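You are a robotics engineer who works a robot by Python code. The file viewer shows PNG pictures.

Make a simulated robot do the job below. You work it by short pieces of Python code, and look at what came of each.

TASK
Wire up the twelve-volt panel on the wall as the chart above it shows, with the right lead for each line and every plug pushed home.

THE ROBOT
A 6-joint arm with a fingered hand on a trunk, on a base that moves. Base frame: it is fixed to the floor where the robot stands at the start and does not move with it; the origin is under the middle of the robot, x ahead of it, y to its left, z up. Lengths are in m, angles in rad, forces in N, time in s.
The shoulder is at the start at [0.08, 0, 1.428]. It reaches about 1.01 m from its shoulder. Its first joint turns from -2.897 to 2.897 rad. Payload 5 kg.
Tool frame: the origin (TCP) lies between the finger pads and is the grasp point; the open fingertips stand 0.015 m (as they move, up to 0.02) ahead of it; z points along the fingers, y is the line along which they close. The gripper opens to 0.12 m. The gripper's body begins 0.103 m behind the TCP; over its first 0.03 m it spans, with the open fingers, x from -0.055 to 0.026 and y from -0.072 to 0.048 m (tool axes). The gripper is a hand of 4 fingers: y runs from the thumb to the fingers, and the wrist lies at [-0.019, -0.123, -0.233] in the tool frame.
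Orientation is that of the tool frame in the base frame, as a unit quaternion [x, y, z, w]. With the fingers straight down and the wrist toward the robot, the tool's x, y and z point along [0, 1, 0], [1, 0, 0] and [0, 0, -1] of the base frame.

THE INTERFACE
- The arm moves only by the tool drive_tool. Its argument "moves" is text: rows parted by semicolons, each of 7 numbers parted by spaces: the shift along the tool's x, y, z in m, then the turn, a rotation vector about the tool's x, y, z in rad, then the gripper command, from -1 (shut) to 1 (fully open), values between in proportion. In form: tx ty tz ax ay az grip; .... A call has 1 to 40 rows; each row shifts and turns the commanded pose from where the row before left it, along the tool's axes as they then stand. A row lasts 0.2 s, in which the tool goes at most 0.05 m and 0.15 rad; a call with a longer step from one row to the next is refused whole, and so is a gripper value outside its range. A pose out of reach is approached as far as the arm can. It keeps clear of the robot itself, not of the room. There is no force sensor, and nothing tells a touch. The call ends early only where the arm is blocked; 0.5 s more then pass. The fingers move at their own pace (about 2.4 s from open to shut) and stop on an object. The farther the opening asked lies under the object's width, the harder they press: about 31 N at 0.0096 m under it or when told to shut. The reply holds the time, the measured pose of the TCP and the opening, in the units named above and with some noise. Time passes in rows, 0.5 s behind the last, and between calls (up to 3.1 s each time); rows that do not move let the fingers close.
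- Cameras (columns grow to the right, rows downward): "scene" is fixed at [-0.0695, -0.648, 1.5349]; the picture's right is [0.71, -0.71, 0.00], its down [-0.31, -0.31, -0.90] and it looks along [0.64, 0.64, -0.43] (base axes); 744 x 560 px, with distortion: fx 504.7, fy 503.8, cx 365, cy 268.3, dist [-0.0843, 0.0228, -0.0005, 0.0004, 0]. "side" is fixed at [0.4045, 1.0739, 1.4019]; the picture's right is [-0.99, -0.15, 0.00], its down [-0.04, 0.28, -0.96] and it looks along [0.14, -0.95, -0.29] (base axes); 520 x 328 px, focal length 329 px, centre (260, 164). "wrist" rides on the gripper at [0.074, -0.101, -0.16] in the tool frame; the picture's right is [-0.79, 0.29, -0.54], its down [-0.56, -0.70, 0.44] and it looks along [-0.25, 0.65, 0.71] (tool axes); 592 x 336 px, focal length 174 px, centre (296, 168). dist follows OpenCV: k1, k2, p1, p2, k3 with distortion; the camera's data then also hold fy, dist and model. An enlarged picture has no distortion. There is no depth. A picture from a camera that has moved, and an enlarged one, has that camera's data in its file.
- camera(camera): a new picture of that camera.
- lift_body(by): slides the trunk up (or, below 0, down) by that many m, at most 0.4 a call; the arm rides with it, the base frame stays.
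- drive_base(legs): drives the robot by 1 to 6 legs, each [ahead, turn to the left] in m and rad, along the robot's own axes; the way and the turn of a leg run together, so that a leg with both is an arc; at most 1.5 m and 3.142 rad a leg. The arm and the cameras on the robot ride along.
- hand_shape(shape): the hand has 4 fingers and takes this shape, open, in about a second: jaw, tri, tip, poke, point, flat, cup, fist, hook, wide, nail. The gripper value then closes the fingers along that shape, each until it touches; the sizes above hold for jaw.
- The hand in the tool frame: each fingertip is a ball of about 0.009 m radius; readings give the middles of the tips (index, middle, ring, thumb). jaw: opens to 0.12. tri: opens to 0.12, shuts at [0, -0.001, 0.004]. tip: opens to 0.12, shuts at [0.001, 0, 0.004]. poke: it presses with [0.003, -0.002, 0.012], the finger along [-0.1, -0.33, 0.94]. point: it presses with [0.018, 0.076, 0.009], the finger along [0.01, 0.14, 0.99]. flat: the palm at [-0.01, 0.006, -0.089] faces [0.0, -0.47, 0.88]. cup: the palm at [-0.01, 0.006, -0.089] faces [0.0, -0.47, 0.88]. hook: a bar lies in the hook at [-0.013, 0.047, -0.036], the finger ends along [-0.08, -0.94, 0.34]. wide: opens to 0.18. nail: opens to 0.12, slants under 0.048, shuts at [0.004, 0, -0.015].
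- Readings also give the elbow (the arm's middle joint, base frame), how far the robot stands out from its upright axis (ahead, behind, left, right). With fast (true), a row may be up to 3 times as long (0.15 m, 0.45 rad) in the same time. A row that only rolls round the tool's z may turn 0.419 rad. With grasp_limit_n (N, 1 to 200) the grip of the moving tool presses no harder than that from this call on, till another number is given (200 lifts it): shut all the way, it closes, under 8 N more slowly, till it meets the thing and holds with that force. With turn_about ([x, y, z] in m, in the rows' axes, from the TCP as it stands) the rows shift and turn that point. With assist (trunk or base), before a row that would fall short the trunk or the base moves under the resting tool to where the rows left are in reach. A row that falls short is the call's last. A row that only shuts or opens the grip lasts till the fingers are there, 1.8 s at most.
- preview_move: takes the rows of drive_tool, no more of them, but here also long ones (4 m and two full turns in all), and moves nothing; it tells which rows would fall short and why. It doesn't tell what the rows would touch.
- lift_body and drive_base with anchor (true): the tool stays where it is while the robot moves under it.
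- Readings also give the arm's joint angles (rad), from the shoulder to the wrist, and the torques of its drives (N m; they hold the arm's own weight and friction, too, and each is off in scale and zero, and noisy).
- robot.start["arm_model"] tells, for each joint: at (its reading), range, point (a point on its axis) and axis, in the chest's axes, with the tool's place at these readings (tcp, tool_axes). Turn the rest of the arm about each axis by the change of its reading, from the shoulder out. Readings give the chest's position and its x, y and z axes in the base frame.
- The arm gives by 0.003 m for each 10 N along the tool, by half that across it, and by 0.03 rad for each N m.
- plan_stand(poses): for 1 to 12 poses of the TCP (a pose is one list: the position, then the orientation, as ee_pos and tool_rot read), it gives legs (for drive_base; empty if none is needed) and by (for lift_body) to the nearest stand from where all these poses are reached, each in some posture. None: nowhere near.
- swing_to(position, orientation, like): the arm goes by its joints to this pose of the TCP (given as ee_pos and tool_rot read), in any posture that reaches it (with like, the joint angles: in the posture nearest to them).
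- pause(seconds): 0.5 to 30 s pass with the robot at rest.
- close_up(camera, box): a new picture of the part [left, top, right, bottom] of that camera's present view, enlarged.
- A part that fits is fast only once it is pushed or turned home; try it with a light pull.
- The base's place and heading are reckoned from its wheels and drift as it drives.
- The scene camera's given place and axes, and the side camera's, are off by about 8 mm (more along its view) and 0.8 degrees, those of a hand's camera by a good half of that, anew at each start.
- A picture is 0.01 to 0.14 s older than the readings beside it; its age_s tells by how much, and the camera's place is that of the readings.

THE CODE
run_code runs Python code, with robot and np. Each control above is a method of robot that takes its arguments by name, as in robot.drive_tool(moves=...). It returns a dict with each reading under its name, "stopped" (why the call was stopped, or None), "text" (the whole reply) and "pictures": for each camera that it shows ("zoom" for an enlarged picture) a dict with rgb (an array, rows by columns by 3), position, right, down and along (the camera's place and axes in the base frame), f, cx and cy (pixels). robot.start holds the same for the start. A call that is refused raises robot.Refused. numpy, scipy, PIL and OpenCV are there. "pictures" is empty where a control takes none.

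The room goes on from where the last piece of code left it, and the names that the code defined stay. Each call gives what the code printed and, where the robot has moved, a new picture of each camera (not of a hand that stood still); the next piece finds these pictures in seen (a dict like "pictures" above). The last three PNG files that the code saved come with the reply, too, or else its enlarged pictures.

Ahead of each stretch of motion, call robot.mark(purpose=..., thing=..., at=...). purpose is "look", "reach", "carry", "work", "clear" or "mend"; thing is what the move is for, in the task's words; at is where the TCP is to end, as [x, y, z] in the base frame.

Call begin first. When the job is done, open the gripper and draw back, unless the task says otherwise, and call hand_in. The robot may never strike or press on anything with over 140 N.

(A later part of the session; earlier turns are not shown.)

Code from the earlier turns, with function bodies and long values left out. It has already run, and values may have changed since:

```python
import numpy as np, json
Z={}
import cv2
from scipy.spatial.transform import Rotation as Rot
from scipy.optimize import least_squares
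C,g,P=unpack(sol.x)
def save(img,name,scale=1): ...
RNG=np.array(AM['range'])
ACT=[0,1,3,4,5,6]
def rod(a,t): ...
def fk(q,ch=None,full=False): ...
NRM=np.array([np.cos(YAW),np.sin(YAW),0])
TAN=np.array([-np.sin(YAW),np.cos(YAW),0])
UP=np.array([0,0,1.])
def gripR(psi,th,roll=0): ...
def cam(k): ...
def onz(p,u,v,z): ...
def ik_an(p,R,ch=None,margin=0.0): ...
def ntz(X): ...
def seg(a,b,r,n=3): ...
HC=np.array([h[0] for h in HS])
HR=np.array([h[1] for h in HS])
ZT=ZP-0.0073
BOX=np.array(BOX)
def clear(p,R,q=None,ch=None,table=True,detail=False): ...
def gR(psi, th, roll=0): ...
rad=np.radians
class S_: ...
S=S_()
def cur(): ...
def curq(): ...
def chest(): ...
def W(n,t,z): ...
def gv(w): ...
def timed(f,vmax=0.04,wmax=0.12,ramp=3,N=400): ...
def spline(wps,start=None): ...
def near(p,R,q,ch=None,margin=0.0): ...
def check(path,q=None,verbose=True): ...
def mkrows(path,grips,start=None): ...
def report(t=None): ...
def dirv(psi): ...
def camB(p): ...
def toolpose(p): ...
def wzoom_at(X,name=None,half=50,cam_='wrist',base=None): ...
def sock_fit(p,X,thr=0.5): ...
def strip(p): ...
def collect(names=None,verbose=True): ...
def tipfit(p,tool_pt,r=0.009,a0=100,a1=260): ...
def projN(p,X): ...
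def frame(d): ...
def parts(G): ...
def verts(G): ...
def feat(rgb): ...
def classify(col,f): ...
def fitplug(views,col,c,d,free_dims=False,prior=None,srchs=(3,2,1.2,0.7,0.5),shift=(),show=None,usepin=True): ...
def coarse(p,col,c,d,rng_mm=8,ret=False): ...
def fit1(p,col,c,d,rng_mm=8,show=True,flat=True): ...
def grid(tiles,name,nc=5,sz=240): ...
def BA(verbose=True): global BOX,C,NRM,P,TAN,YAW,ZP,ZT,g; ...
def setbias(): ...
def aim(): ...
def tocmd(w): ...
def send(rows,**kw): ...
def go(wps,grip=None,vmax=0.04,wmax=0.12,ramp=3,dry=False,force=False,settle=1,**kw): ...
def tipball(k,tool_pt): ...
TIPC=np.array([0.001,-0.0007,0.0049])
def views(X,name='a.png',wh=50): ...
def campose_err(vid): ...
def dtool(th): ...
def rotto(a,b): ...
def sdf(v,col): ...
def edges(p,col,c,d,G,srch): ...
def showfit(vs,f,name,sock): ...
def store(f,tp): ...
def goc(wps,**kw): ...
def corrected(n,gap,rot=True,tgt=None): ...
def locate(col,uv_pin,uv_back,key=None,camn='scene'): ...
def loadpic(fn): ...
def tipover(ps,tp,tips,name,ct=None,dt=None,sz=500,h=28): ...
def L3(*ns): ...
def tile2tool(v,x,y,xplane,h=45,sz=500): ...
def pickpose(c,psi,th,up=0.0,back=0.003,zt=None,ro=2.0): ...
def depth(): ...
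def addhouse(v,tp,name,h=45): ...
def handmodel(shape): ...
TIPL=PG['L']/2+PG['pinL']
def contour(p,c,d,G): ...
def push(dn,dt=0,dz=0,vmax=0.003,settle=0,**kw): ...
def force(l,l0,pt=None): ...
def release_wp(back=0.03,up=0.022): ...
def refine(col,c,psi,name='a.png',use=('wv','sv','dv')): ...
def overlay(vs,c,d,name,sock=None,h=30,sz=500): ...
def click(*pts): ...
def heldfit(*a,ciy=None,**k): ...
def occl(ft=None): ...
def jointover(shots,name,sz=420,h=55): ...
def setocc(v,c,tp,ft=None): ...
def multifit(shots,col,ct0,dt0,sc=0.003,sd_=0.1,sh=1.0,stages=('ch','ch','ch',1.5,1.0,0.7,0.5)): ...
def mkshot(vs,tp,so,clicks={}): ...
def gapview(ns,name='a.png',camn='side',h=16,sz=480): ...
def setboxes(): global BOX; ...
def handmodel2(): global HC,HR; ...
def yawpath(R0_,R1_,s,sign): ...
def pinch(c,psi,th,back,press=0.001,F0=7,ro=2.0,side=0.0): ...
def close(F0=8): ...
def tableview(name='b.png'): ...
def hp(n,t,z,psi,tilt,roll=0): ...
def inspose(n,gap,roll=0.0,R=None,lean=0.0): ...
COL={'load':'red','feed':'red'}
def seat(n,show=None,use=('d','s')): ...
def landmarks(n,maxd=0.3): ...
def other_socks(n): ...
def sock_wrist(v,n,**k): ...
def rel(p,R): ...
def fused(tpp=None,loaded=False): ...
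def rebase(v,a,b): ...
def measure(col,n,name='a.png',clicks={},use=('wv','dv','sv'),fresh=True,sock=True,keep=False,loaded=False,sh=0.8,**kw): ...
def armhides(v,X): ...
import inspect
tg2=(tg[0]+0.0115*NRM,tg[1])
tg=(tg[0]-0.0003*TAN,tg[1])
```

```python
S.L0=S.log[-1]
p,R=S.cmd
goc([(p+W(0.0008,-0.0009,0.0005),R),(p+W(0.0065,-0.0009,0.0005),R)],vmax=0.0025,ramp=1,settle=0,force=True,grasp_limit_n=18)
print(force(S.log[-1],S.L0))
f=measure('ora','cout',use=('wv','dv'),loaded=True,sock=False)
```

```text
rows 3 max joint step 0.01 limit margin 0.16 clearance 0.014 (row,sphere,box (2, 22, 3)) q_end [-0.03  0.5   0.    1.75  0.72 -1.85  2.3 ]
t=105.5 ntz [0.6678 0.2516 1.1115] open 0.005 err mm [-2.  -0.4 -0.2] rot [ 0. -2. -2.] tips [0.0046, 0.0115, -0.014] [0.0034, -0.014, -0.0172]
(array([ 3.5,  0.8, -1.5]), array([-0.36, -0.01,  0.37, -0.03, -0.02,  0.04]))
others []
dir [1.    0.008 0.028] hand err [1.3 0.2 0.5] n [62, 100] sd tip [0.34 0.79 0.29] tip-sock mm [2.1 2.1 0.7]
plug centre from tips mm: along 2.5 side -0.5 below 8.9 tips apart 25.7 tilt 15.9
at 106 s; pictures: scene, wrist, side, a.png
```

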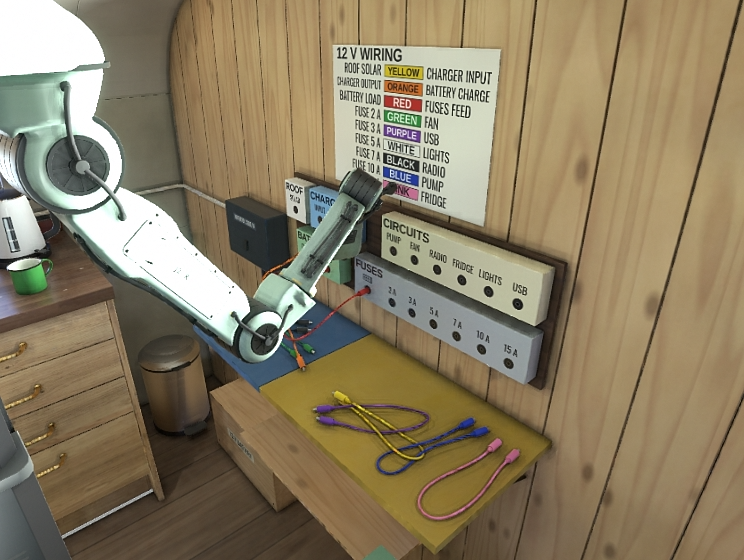

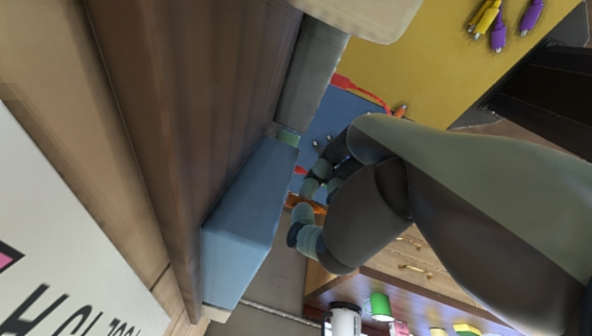

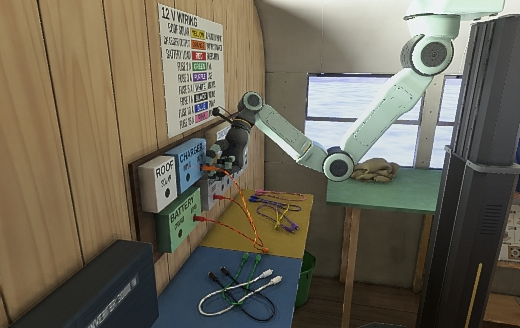

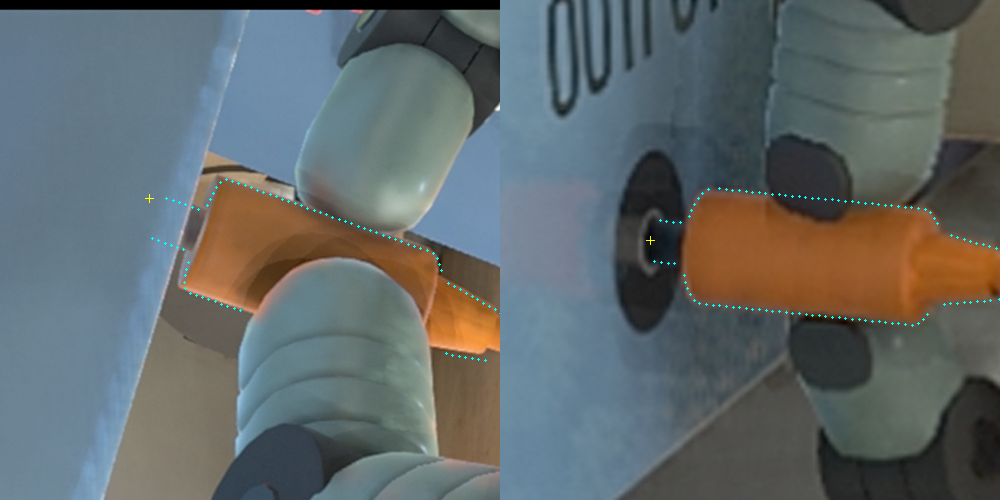

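```python
push(0.0125,vmax=0.003)
print(force(S.log[-1],S.L0))
COL['cout']='ora'
gapview(['cout','load'])
f=measure('ora','cout',use=('wv','dv'),loaded=True,sock=False,name='b.png')
```

```text
rows 5 max joint step 0.02 limit margin 0.17 clearance 0.002 (row,sphere,box (4, 22, 3)) q_end [-0.03  0.53  0.    1.7   0.71 -1.83  2.28]
t=107.3 ntz [0.6781 0.251  1.1124] open 0.0042 err mm [-4.2 -1.   0.7] rot [-0. -5.  1.] tips [0.007, 0.0115, -0.0127] [0.0034, -0.014, -0.0172]
(array([ 8.3,  0.4, -2.1]), array([ 0.14, -0.78,  0.29,  0.03,  0.04,  0.01]))
others []
dir [0.999 0.026 0.036] hand err [-0.3 -0.2 -0.2] n [46, 92] sd tip [0.36 0.84 0.32] tip-sock mm [7.8 2.7 0.5]
plug centre from tips mm: along -2.3 side -0.1 below 9.9 tips apart 26.1 tilt 16.8
at 108 s; pictures: scene, wrist, side, a.png, b.png
```

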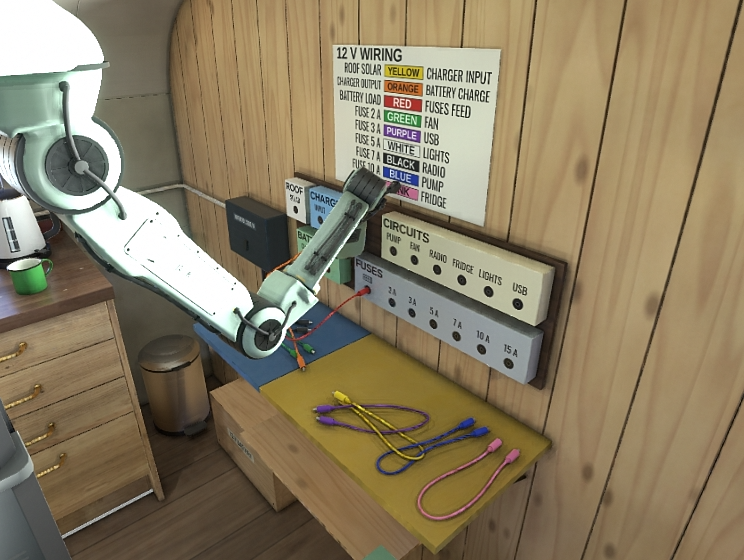

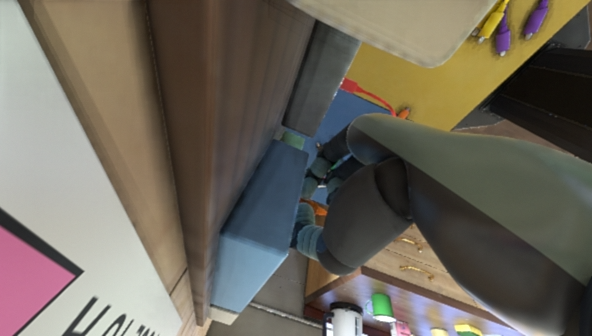

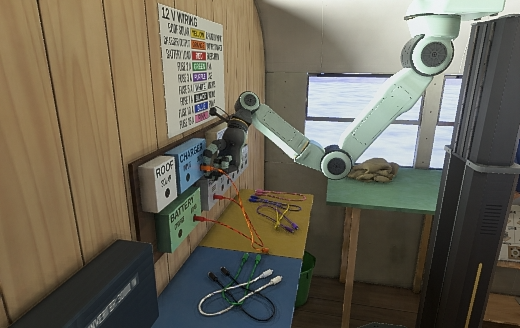

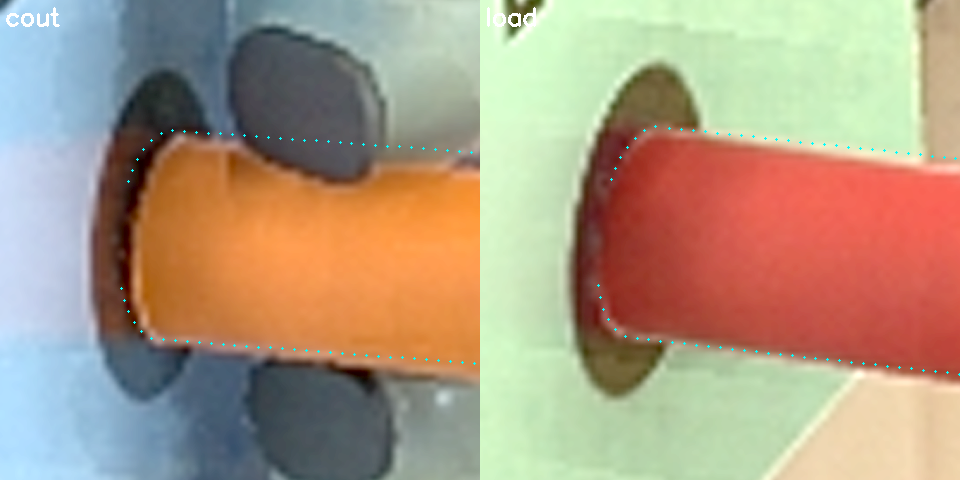

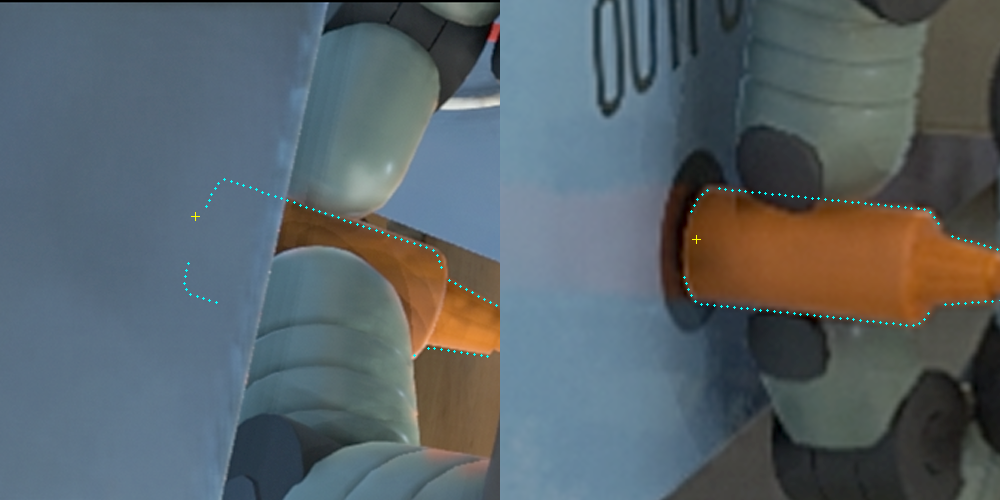

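```python
push(0.0025,dt=0.0006,dz=0.0011,vmax=0.002,grasp_limit_n=25)
print(force(S.log[-1],S.L0))
gapview(['cout','load'])
f=measure('ora','cout',use=('wv','dv'),loaded=True,sock=False,name='b.png')
```

```text
rows 2 max joint step 0.02 limit margin 0.18 clearance -0.001 (row,sphere,box (1, 22, 3)) q_end [-0.03  0.54  0.    1.69  0.71 -1.83  2.28]
t=108.2 ntz [0.6809 0.2517 1.1123] open 0.0042 err mm [-3.9 -0.9 -0.5] rot [-3. -4.  1.] tips [0.005, 0.0117, -0.0139] [0.0033, -0.0138, -0.0161]
(array([ 8. ,  0.7, -2.8]), array([-0.12, -0.16,  0.22, -0.06,  0.01, -0.03]))
others []
dir [ 0.999  0.033 -0.025] hand err [ 0.3 -0.   0.2] n [44, 96] sd tip [0.37 0.85 0.31] tip-sock mm [10.2  3.2  0.1]
plug centre from tips mm: along -1.6 side -1.0 below 9.2 tips apart 25.7 tilt 17.7
at 108 s; pictures: scene, wrist, side, a.png, b.png
```

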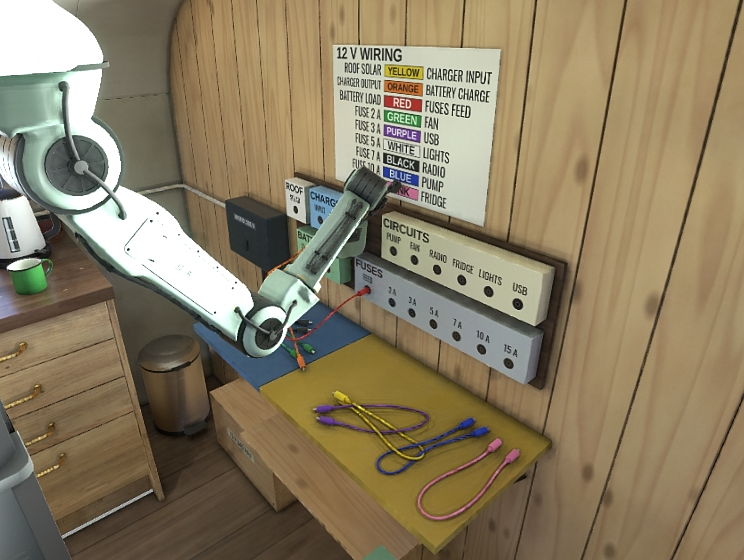

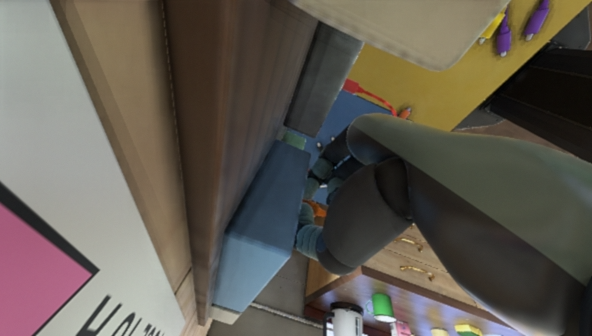

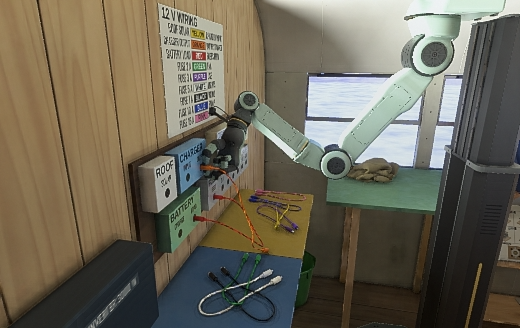

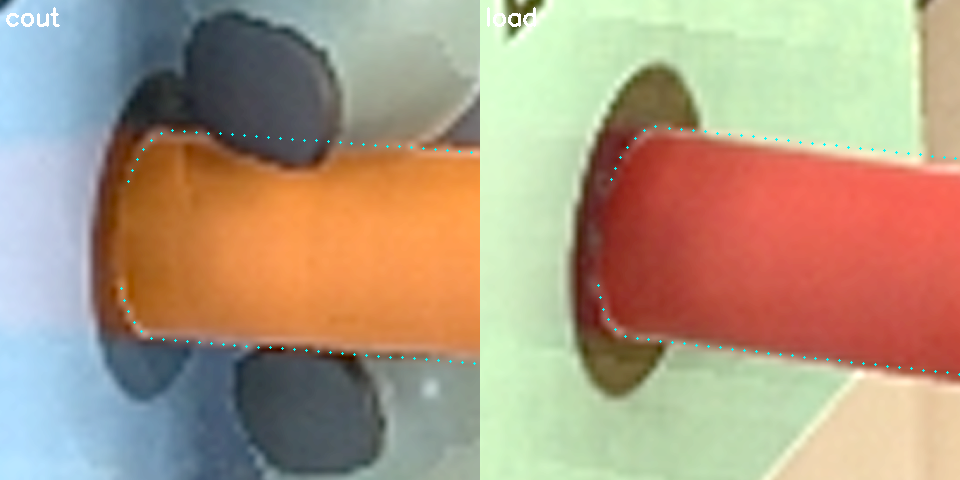

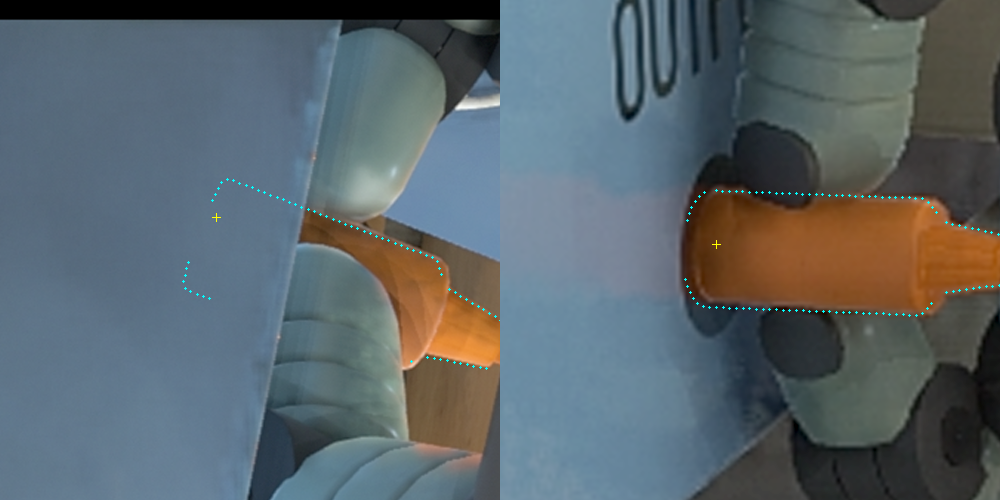

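```python
robot.mark(purpose='work',thing='orange lead, light pull on the plug in the charger output',at=[float(x) for x in S.cmd[0]-0.008*NRM])
push(-0.008,dz=-0.0005,vmax=0.004)
print(force(S.log[-1],S.L0))
gapview(['cout','load'])
t=tableview()
```

```text
rows 3 max joint step 0.01 limit margin 0.17 clearance 0.002 (row,sphere,box (0, 22, 3)) q_end [-0.04  0.52  0.    1.72  0.71 -1.84  2.29]
t=109.2 ntz [0.6795 0.2526 1.1123] open 0.0036 err mm [ 2.7 -0.   0. ] rot [ 0. -7. -6.] tips [0.0052, 0.0112, -0.0137] [0.0066, -0.0154, -0.0162]
(array([-4.5, -0.5, -4.3]), array([-0.15,  0.17,  0.06, -0.14,  0.02, -0.12]))
at 109 s; pictures: scene, wrist, side, a.png, b.png
```

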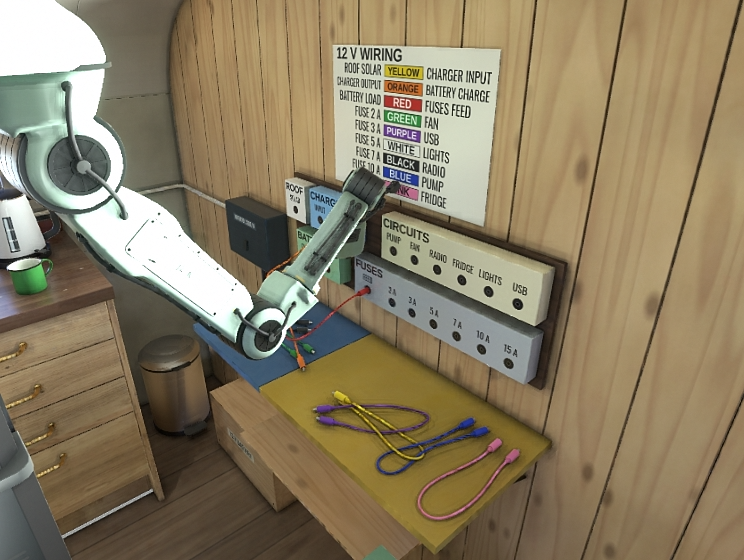

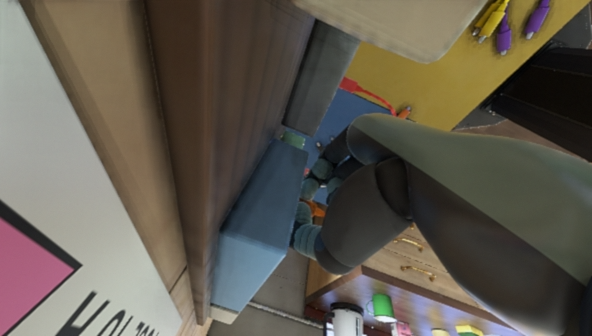

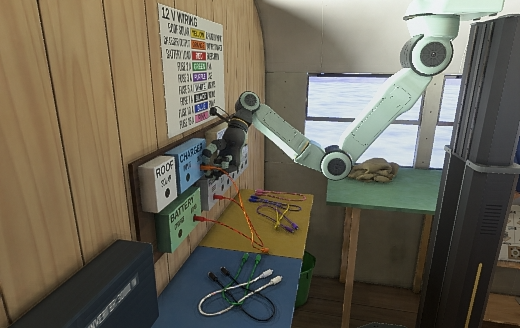

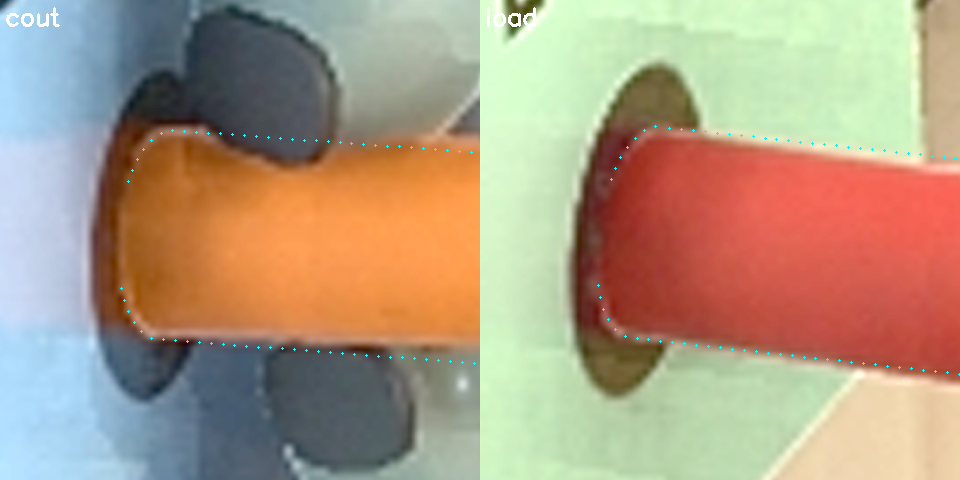

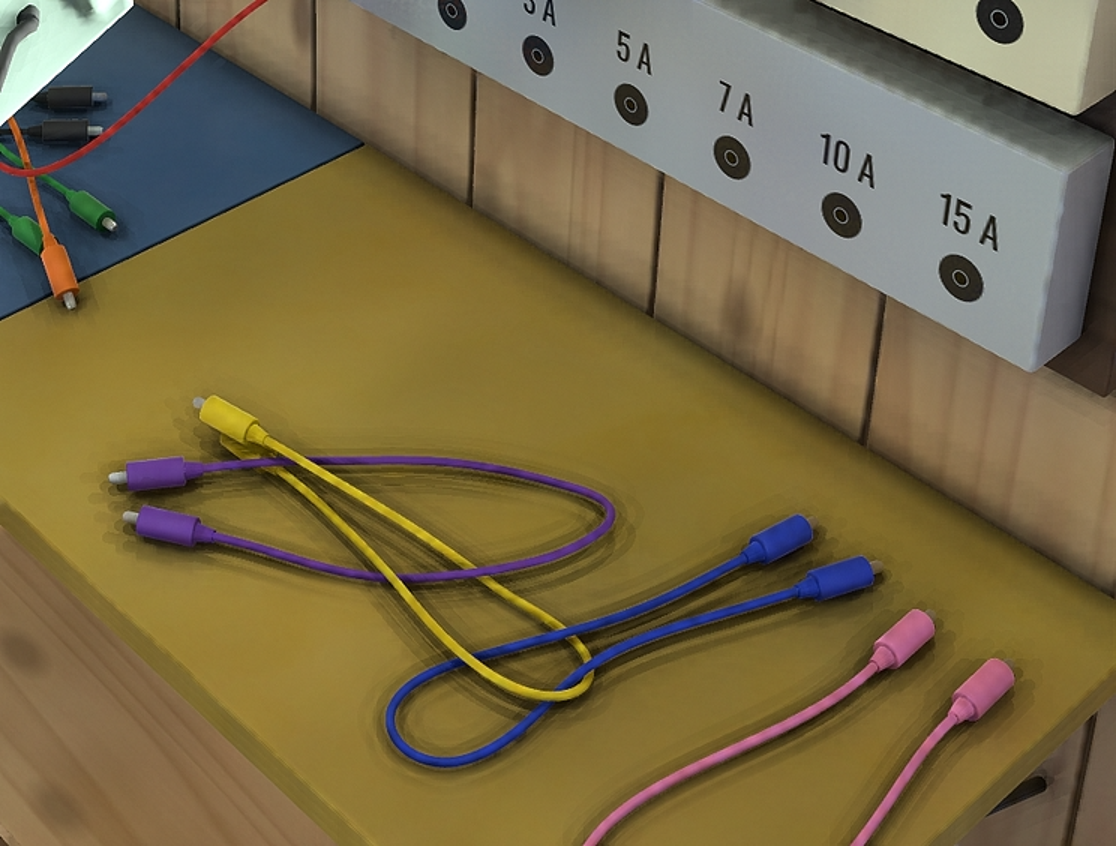

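```python
c,psi,tile=locate('ora',(304,370),(298,356))
wzoom_at(c,'dv',half=43,cam_='side');wzoom_at(c,'sv',half=62,cam_='scene')
save(np.hstack([cv2.resize(Z['sv']['rgb'],(700,700)),cv2.resize(Z['dv']['rgb'],(700,700))]),'b.png')
```

```text
ora ntz [0.5203 0.1978 0.8265] heading -116.9 [76]
at 109 s; pictures: b.png
```

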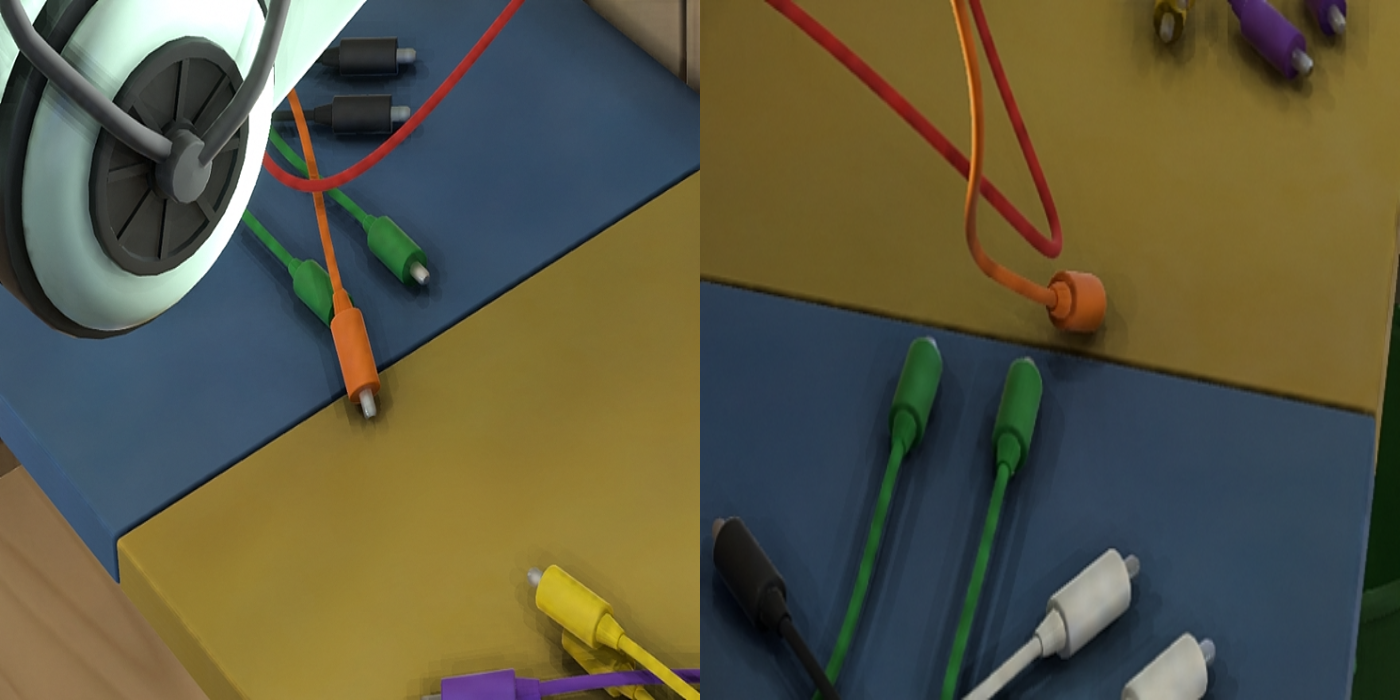

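```python
vs=[cam('sv'),cam('dv')]
print(Z['sv']['rgb'].shape,Z['dv']['rgb'].shape)
def px(k,x,y,sz=700):
    h,w=Z[k]['rgb'].shape[:2];return np.array([x*w/sz,y*h/sz])
def tri(obs):
    A=np.zeros((3,3));b=np.zeros(3)
    for v,uv in obs:
        d=v['along']+v['right']*(uv[0]-v['cx'])/v['f']+v['down']*(uv[1]-v['cy'])/v['f'];d/=np.linalg.norm(d)
        M=np.eye(3)-np.outer(d,d);A+=M;b+=M@v['position']
    return np.linalg.solve(A,b)
back=tri([(vs[0],px('sv',346,316)),(vs[1],px('dv',368,300))])
print(ntz(back))
pin=onz(vs[0],*px('sv',368,410),ZT+0.004);print(ntz(pin),np.linalg.norm(pin-back))
d=(pin-back)/np.linalg.norm(pin-back)
f=fitplug(vs,'ora',back+0.014*d,d,prior=lambda c2,d2:[*((d2-d)/0.3)],srchs=(3,2,1.5,1,0.6,0.5),show='a.png')
print(ntz(f['c']),ntz(f['d']),np.degrees(np.arctan2(f['d'][1],f['d'][0])),np.degrees(np.arcsin(f['d'][2])),f['n'],f['sd'])
oc,od=f['c'],f['d']
print('red apex',ntz(tri([(vs[0],px('sv',300,183)),(vs[1],px('dv',355,250))])))
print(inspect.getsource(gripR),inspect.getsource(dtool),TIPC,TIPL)
print(np.c_[HC,HR].round(3)); print(BOX.round(3))
```

```text
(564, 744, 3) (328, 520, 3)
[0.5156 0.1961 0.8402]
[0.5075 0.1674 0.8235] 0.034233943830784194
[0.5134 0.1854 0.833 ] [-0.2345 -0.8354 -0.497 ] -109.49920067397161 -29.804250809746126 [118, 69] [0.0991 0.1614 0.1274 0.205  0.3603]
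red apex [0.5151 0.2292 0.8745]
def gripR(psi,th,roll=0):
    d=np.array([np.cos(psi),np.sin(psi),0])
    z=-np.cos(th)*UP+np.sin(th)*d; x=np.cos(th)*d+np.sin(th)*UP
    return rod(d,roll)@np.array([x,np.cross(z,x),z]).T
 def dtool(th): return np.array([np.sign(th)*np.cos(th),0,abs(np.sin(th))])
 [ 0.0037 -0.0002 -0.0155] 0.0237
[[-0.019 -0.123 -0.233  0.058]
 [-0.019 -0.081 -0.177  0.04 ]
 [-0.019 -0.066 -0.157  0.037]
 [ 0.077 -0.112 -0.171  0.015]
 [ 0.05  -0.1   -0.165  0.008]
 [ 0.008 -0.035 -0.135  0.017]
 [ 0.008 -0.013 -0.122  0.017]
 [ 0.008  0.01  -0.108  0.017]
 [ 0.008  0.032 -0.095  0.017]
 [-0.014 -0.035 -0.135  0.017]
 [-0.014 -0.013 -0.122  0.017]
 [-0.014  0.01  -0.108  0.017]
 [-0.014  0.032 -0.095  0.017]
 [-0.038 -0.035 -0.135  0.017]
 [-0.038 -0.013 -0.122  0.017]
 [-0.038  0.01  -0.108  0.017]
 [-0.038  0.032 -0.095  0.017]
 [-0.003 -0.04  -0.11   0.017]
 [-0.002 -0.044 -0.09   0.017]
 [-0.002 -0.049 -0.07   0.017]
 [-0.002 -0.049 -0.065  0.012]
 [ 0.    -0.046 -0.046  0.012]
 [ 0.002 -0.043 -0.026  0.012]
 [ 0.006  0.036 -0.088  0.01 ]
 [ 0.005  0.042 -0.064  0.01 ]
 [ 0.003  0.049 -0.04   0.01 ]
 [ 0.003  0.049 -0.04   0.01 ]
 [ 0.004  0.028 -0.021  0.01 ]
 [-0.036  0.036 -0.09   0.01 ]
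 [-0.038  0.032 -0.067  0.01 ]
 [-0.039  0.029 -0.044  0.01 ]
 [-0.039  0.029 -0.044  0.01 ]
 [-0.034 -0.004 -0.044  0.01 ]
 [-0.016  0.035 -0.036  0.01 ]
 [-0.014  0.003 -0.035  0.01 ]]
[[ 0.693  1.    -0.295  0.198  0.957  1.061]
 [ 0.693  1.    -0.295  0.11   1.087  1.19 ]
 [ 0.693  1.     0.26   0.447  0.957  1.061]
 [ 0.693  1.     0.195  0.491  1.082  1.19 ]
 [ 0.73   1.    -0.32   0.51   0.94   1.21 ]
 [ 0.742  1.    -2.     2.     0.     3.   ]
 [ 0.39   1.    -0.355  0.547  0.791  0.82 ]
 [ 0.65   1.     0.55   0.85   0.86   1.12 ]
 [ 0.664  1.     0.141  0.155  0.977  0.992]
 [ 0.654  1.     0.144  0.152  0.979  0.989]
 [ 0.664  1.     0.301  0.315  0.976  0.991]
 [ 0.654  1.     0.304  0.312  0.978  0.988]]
at 109 s; pictures: a.png
```

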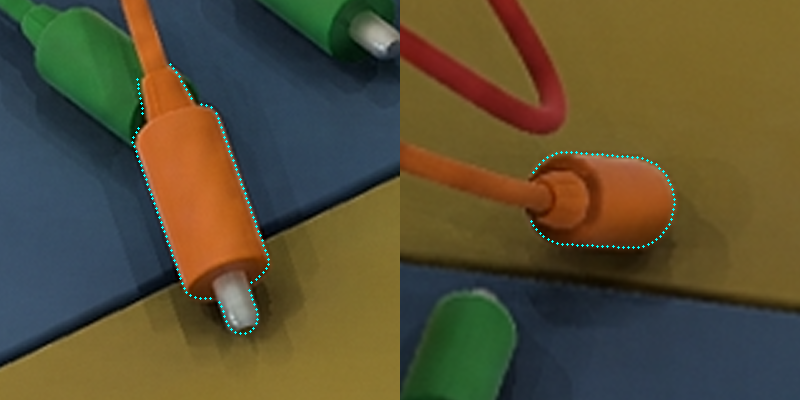

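```python
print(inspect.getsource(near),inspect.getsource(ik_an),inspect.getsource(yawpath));print(RNG,ACT)
def gR3(d,th,roll=0):
    psi=np.arctan2(d[1],d[0]);R=gR(psi,th,0);R=rotto(dirv(psi),d)@R;return rod(d,roll)@R
def pose3(c,d,th,roll=0,back=0.004,below=0.0045):
    R=gR3(d,th,roll);u=-R@(np.cross([0,1,0],dtool(th))*-np.sign(th));u/=np.linalg.norm(u)
    return c-back*d+below*u-R@TIPC,R
for th in (25,-52):
  for ro in (-40,-20,0,20,40):
    p,R=pose3(oc,od,rad(th),rad(ro))
    try: sol=ik_an(p,R)
    except Exception as e: print(e);break
    print(th,ro,[ (np.round(q,2).tolist(),round(float(clear(p,R,q,chest(),table=False)),3)) for q in sol])
```

```text
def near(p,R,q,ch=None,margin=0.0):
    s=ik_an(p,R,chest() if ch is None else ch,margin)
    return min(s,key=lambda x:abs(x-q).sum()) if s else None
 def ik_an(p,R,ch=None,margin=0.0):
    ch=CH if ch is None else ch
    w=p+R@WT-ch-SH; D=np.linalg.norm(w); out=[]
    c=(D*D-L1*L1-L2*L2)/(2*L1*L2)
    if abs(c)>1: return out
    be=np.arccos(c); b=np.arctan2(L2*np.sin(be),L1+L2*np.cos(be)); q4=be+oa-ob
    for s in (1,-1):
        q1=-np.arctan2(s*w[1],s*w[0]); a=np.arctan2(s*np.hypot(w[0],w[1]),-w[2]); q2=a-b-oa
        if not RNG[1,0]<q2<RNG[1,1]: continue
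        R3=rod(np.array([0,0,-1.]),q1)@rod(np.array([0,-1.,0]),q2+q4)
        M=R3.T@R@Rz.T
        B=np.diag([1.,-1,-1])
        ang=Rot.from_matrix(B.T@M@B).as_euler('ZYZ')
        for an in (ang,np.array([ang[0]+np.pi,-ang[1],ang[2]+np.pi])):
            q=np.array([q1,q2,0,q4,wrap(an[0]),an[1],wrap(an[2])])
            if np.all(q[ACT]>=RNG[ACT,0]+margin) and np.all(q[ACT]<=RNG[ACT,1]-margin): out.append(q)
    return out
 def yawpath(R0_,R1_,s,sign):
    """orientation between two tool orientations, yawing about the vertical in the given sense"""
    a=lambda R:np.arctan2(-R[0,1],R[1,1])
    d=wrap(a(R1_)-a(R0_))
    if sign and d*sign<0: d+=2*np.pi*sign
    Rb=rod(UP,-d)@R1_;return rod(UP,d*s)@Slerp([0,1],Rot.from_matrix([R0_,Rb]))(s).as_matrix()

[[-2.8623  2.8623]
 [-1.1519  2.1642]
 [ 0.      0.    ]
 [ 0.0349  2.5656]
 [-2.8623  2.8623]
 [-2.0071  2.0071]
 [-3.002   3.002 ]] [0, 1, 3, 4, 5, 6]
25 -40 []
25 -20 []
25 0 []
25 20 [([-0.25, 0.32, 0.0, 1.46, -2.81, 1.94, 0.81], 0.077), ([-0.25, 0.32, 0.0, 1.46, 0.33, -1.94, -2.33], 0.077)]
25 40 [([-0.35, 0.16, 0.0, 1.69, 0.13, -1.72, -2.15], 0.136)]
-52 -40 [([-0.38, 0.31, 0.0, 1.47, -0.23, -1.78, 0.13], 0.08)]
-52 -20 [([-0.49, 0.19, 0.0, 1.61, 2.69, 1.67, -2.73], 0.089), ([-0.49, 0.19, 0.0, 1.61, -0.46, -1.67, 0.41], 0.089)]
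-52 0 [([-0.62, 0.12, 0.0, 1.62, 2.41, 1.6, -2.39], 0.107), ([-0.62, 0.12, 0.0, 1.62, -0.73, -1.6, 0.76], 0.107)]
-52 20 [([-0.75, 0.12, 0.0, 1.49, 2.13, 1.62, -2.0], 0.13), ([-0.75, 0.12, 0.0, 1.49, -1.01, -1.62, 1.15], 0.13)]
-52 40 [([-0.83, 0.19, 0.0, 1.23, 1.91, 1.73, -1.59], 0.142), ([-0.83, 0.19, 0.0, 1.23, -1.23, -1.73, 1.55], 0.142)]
at 109 s; pictures: none, as the robot has not moved
```

```python
def ray(v,uv):
    d=v['along']+v['right']*(uv[0]-v['cx'])/v['f']+v['down']*(uv[1]-v['cy'])/v['f'];return d/np.linalg.norm(d)
def dens(pts,n=30):
    pts=np.array(pts,float);return np.vstack([np.linspace(pts[i],pts[i+1],n,endpoint=False) for i in range(len(pts)-1)]+[pts[-1:]])
def curve3(v0,p0,v1,p1):
    D=dens(p1);out=[]
    for u in p0:
        a=ray(v0,u);best=None
        for w in D:
            b=ray(v1,w);nn=np.cross(a,b);e=abs((v1['position']-v0['position'])@nn)/np.linalg.norm(nn)
            if best is None or e<best[0]: best=(e,w)
        out.append((tri([(v0,u),(v1,best[1])]),best[0]))
    return out
rs=curve3(vs[0],[px('sv',*p) for p in [(520,0),(460,75),(400,135),(350,178),(315,186)]],vs[1],[px('dv',x-700,y) for x,y in [(975,0),(1000,70),(1030,150),(1055,225),(1055,250)]])
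for X,e in rs: print('red',ntz(X),round(e*1000,1))
os_=curve3(vs[0],[px('sv',*p) for p in [(293,92),(308,150),(320,205),(330,255),(340,290)]],vs[1],[px('dv',x-700,y) for x,y in [(960,0),(975,100),(975,170),(970,230),(985,268),(1045,296)]])
for X,e in os_: print('ora',ntz(X),round(e*1000,1))
for ro in (-20,0,20):
  for th in (-52,):
    p,R=pose3(oc,od,rad(th),rad(ro),back=0.005,below=0.0015)
    H=p+HC@R.T
    RD=dens([x for x,_ in rs]);OD=dens([x for x,_ in os_])
    print(ro,'red',(np.linalg.norm(H[:,None]-RD[None],axis=2)-HR[:,None]).min().round(3),'ora',(np.linalg.norm(H[:,None]-OD[None],axis=2)-HR[:,None]).min().round(3),'tip z',(p+R@TIPC)[2]-ZT, 'clr',clear(p,R,detail=True))
```

```text
red [0.5762 0.176  0.9237] 53.2
red [0.5622 0.1807 0.9139] 18.1
red [0.5454 0.1913 0.9008] 0.0
red [0.5281 0.2054 0.8848] 0.2
red [0.5186 0.2182 0.8796] 0.3
ora [0.5355 0.26   0.8891] 0.1
ora [0.5327 0.2456 0.8741] 0.3
ora [0.5278 0.2297 0.8625] 0.3
ora [0.5225 0.2156 0.8521] 0.0
ora [0.521  0.2054 0.8447] 1.4
-20 red -0.008 ora 0.021 tip z 0.01720114759562663 clr (np.float64(0.004146216920573551), (np.int64(27), np.int64(6)))
0 red -0.004 ora 0.021 tip z 0.017279643250435628 clr (np.float64(0.01275875400176236), (np.int64(27), np.int64(6)))
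20 red -0.004 ora 0.021 tip z 0.01720114759562663 clr (np.float64(0.002954693581509748), (np.int64(22), np.int64(6)))
at 109 s; pictures: none, as the robot has not moved
```

```python
pk,Rk=pose3(oc,od,rad(-52),0,back=0.005,below=0.0015)
hd=dirv(np.arctan2(od[1],od[0]))
pre=(pk+0.016*hd+0.018*UP,Rk)
R0_=S.cmd[1]
rw=release_wp(back=0.03,up=0.024)
def tp_(n,t,z,R): return (W(n,t,z)-R@TIPC,R)
wps=rw+[tp_(0.595,0.165,1.08,yawpath(R0_,Rk,0.2,1)),tp_(0.53,0.115,1.0,yawpath(R0_,Rk,0.6,1)),tp_(0.492,0.125,0.905,yawpath(R0_,Rk,0.97,1)),pre]
print([ntz(w[0]+w[1]@TIPC).round(3) for w in wps])
path=goc(wps,dry=True,vmax=0.04,wmax=0.13)
RD=dens([P['feed']-0.04*NRM]+[x for x,_ in rs])
print([round(float((np.linalg.norm((p+HC@R.T)[:,None]-RD[None],axis=2)-HR[:,None]).min()),3) for p,R in path])
```

```text
[array([0.673, 0.229, 1.117]), array([0.647, 0.213, 1.119]), array([0.595, 0.165, 1.08 ]), array([0.53 , 0.115, 1.   ]), array([0.492, 0.125, 0.905]), array([0.51 , 0.173, 0.855])]
no IK at 2 of 23 [0.6319 0.2166 1.1113] [ 0.01  0.46  0.    1.84  0.75 -1.9   2.31]
no IK at 3 of 23 [0.6157 0.2023 1.099 ] [ 0.01  0.46  0.    1.84  0.75 -1.9   2.31]
no IK at 4 of 23 [0.6002 0.188  1.0838] [ 0.01  0.46  0.    1.84  0.75 -1.9   2.31]
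no IK at 5 of 23 [0.5869 0.176  1.0708] [ 0.01  0.46  0.    1.84  0.75 -1.9   2.31]
no IK at 6 of 23 [0.5758 0.1654 1.0601] [ 0.01  0.46  0.    1.84  0.75 -1.9   2.31]
no IK at 7 of 23 [0.5649 0.1543 1.0492] [ 0.01  0.46  0.    1.84  0.75 -1.9   2.31]
no IK at 8 of 23 [0.5545 0.1433 1.038 ] [ 0.01  0.46  0.    1.84  0.75 -1.9   2.31]
no IK at 9 of 23 [0.5446 0.1334 1.0265] [ 0.01  0.46  0.    1.84  0.75 -1.9   2.31]
no IK at 10 of 23 [0.5356 0.1251 1.0148] [ 0.01  0.46  0.    1.84  0.75 -1.9   2.31]
no IK at 11 of 23 [0.5275 0.1193 1.0028] [ 0.01  0.46  0.    1.84  0.75 -1.9   2.31]
no IK at 12 of 23 [0.5206 0.1167 0.9904] [ 0.01  0.46  0.    1.84  0.75 -1.9   2.31]
no IK at 13 of 23 [0.5144 0.1165 0.9775] [ 0.01  0.46  0.    1.84  0.75 -1.9   2.31]
no IK at 14 of 23 [0.5082 0.1165 0.964 ] [ 0.01  0.46  0.    1.84  0.75 -1.9   2.31]
no IK at 15 of 23 [0.5023 0.1165 0.95  ] [ 0.01  0.46  0.    1.84  0.75 -1.9   2.31]
no IK at 16 of 23 [0.497  0.1165 0.9357] [ 0.01  0.46  0.    1.84  0.75 -1.9   2.31]
rows 23 max joint step 1.70 limit margin 0.02 clearance 0.014 (row,sphere,box (0, 22, 3)) q_end [-0.6   0.1   0.    1.7  -0.73 -1.63  0.71]
NOT OK
[0.09, 0.088, 0.085, 0.08, 0.077, 0.079, 0.083, 0.085, 0.088, 0.091, 0.094, 0.095, 0.093, 0.09, 0.086, 0.081, 0.075, 0.069, 0.063, 0.055, 0.025, 0.004, -0.0]
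at 109 s; pictures: none, as the robot has not moved
```

```python
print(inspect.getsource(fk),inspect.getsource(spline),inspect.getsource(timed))
def posq(X,qw,q0):
    q=q0.copy();q[4:]=qw
    def f(x):
        q[[0,1,3]]=x;p,R=fk(q,chest())[:2];return p+R@TIPC-X
    s=least_squares(f,q0[[0,1,3]]);f(s.x);return q.copy(),fk(q,chest())[:2]
def transit(A,B,vias,qA=None):
    """A,B poses; vias: list of (n,t,z,s) for the pinch point; wrist joints blended"""
    qa=near(*A,curq() if qA is None else qA);qb=near(*B,qa);out=[]
    for n,t,z,s in vias:
        q0=qa+(qb-qa)*s;q,ps=posq(W(n,t,z),q0[4:],q0);out.append((ps[0],ps[1]))
    return out
def cabdist(path,D): return [round(float((np.linalg.norm((p+HC@R.T)[:,None]-D[None],axis=2)-HR[:,None]).min()),3) for p,R in path]
wps=rw+transit(rw[-1],pre,[(0.60,0.17,1.09,0.15),(0.535,0.125,1.01,0.5),(0.495,0.13,0.91,0.9)])+[pre]
path=goc(wps,dry=True,vmax=0.04,wmax=0.13);print(cabdist(path,RD))
```

```text
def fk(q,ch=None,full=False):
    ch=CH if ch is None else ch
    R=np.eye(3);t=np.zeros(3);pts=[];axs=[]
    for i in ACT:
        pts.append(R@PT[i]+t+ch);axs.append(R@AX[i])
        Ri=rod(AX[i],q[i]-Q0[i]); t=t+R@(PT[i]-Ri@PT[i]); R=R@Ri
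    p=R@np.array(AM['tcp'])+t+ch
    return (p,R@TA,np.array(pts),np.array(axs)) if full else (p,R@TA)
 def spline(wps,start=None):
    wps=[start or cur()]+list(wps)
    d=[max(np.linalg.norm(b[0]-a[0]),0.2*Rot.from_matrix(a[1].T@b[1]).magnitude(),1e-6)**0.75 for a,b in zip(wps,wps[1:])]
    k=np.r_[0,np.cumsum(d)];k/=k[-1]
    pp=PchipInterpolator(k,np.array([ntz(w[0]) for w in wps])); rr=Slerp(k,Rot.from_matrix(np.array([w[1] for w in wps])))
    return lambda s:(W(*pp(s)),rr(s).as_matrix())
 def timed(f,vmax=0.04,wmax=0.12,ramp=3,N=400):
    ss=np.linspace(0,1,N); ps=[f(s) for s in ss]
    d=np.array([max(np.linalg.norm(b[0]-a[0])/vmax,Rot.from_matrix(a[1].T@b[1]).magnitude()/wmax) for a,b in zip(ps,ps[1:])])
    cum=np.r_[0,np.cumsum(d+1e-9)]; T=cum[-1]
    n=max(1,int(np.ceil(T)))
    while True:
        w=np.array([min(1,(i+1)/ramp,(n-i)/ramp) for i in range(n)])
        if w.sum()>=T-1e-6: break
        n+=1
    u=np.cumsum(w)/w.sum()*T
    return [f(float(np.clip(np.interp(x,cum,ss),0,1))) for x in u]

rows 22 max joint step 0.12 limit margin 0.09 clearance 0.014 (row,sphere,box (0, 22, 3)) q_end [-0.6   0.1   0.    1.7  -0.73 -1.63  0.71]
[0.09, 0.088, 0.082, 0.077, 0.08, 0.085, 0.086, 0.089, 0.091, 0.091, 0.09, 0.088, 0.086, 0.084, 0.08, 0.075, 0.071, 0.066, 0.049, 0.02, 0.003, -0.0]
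at 109 s; pictures: none, as the robot has not moved
```

```python
robot.mark(purpose='clear',thing='orange lead, plug in the charger output',at=[float(x) for x in rw[-1][0]])
send([f'0 0 0 0 0 0 {gv(0.024):.4f}'])
robot.mark(purpose='reach',thing='orange lead, second plug',at=[float(x) for x in pk])
S.th=rad(-52)
goc(wps,vmax=0.04,wmax=0.13)
S.used.add('cout');setboxes();print(seat('cout'))
def refine3(col,c,d,name='a.png',use=('wv','sv','dv')):
    wzoom_at(c,'wv');wzoom_at(c,'dv',half=43,cam_='side');wzoom_at(c,'sv',half=62,cam_='scene')
    tp=toolpose(Z['wv']);vs=[setocc(cam(k),c,tp) for k in use]
    f=fitplug(vs,col,c,d,prior=lambda c2,d2:[*((d2-d)/0.1),*((c2-c)/0.003)],srchs=(2,1.5,1,0.6,0.5),shift=(0,) if use[0]=='wv' else (),show=name)
    print('moved',(ntz(f['c']-c)*1000).round(1),'heading',np.degrees(np.arctan2(f['d'][1],f['d'][0])).round(1),'pitch',np.degrees(np.arcsin(f['d'][2])).round(1),'n',f['n'],'wrist offs',f['offs'][0].round(1))
    return f['c'],f['d']
oc2,od2=refine3('ora',oc,od)
```

```text
rows 22 max joint step 0.12 limit margin 0.09 clearance 0.014 (row,sphere,box (0, 22, 3)) q_end [-0.6   0.1   0.    1.7  -0.73 -1.63  0.7 ]
t=116.0 ntz [0.507  0.164  0.8413] open 0.0247 err mm [-0.8 -0.4 -0.5] rot [ 2. -2.  2.] tips [0.004, 0.0223, -0.0148] [0.0027, -0.0228, -0.0157]
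(np.float64(0.56), array([ 0.998, -0.046,  0.033]), [96, 93])
moved [ 0.1 -0.2 -0.2] heading -111.2 pitch -28.3 n [72, 99, 69] wrist offs [-0.6 -0.6]
at 116 s; pictures: scene, wrist, side, a.png
```

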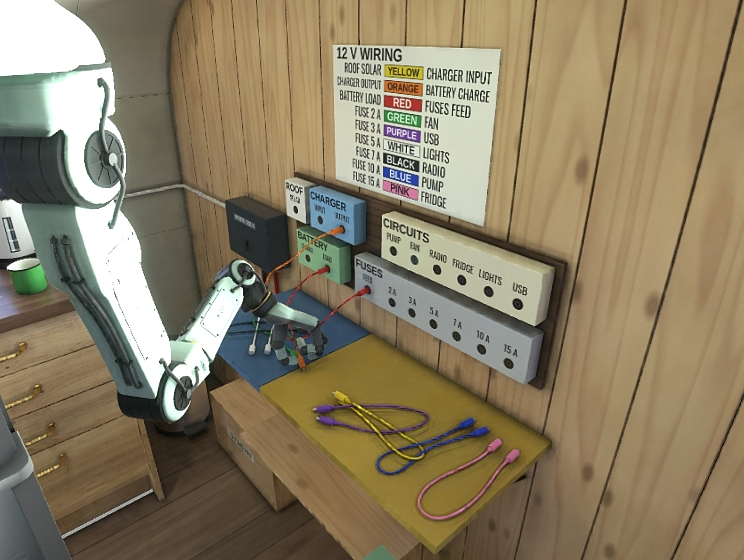

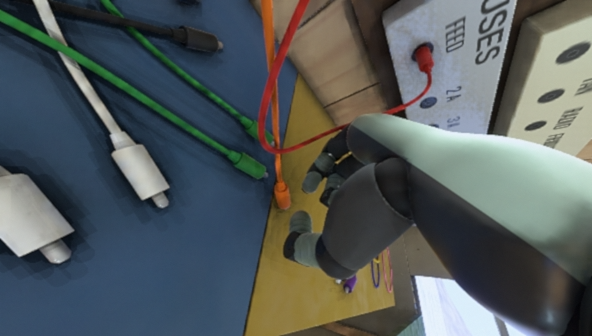

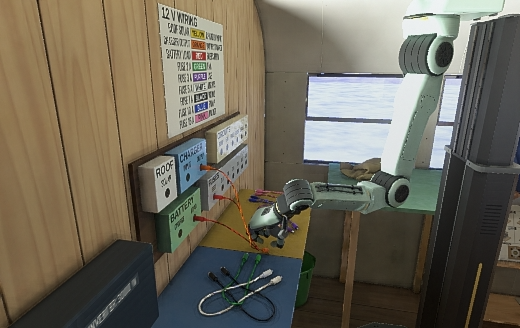

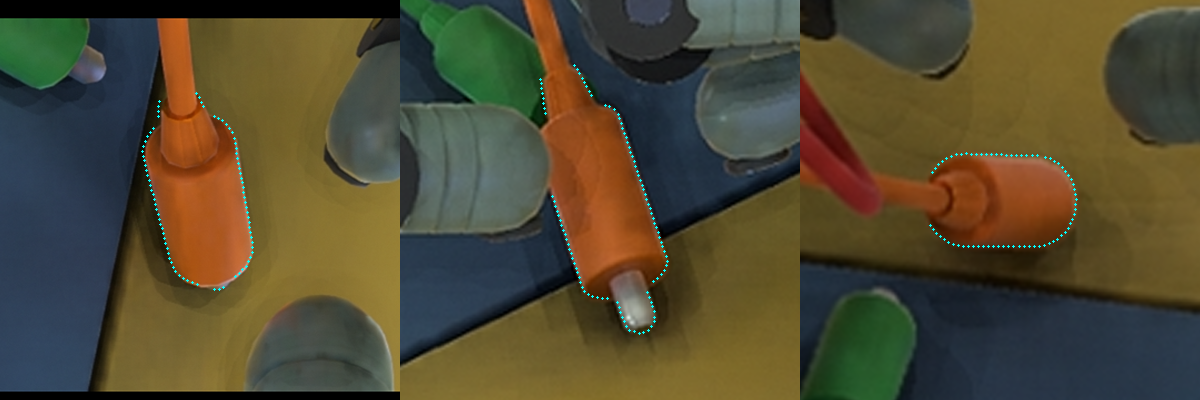

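```python
pk,Rk=pose3(oc2,od2,rad(-52),0,back=0.005,below=0.002)
S.L0=S.log[-1]
goc([(pk+0.0007*NRM+0.0003*UP,Rk)],vmax=0.012,ramp=2,settle=0)
S.th=rad(-52);S.dt=dtool(S.th);S.ct=Rk.T@(oc2-pk)
print(force(S.log[-1],S.L0))
close(10)
f=measure('ora',None)
```

```text
rows 3 max joint step 0.06 limit margin 0.38 clearance 0.013 (row,sphere,box (2, 27, 6)) q_end [-0.63  0.15  0.    1.58 -0.75 -1.63  0.78]
t=117.0 ntz [0.5131 0.18   0.8242] open 0.0247 err mm [ 0.5  0.7 -0.4] rot [ 3. -0.  3.] tips [0.004, 0.0223, -0.0148] [0.0027, -0.0228, -0.0157]
(array([-0.1,  0.3,  0.3]), array([-0.81, -0.57, -0.12, -0.11,  0.02,  0.03]))
t=118.8 ntz [0.5129 0.1801 0.8247] open 0.0053 tips [0.0054, 0.0103, -0.0139] [0.0032, -0.0159, -0.0159]
force [-0.6  0.1 -0.2] tips over plug axis mm [8.8, 11.5]
others []
dir [-0.21  -0.869 -0.448] hand err [-0.8  0.2 -0.2] n [11, 10, 64] sd tip [0.5  0.69 0.86] tip-sock mm None
plug centre from tips mm: along 6.5 side -0.0 below -1.0 tips apart 26.4 tilt 50.1
at 119 s; pictures: scene, wrist, side, a.png
```

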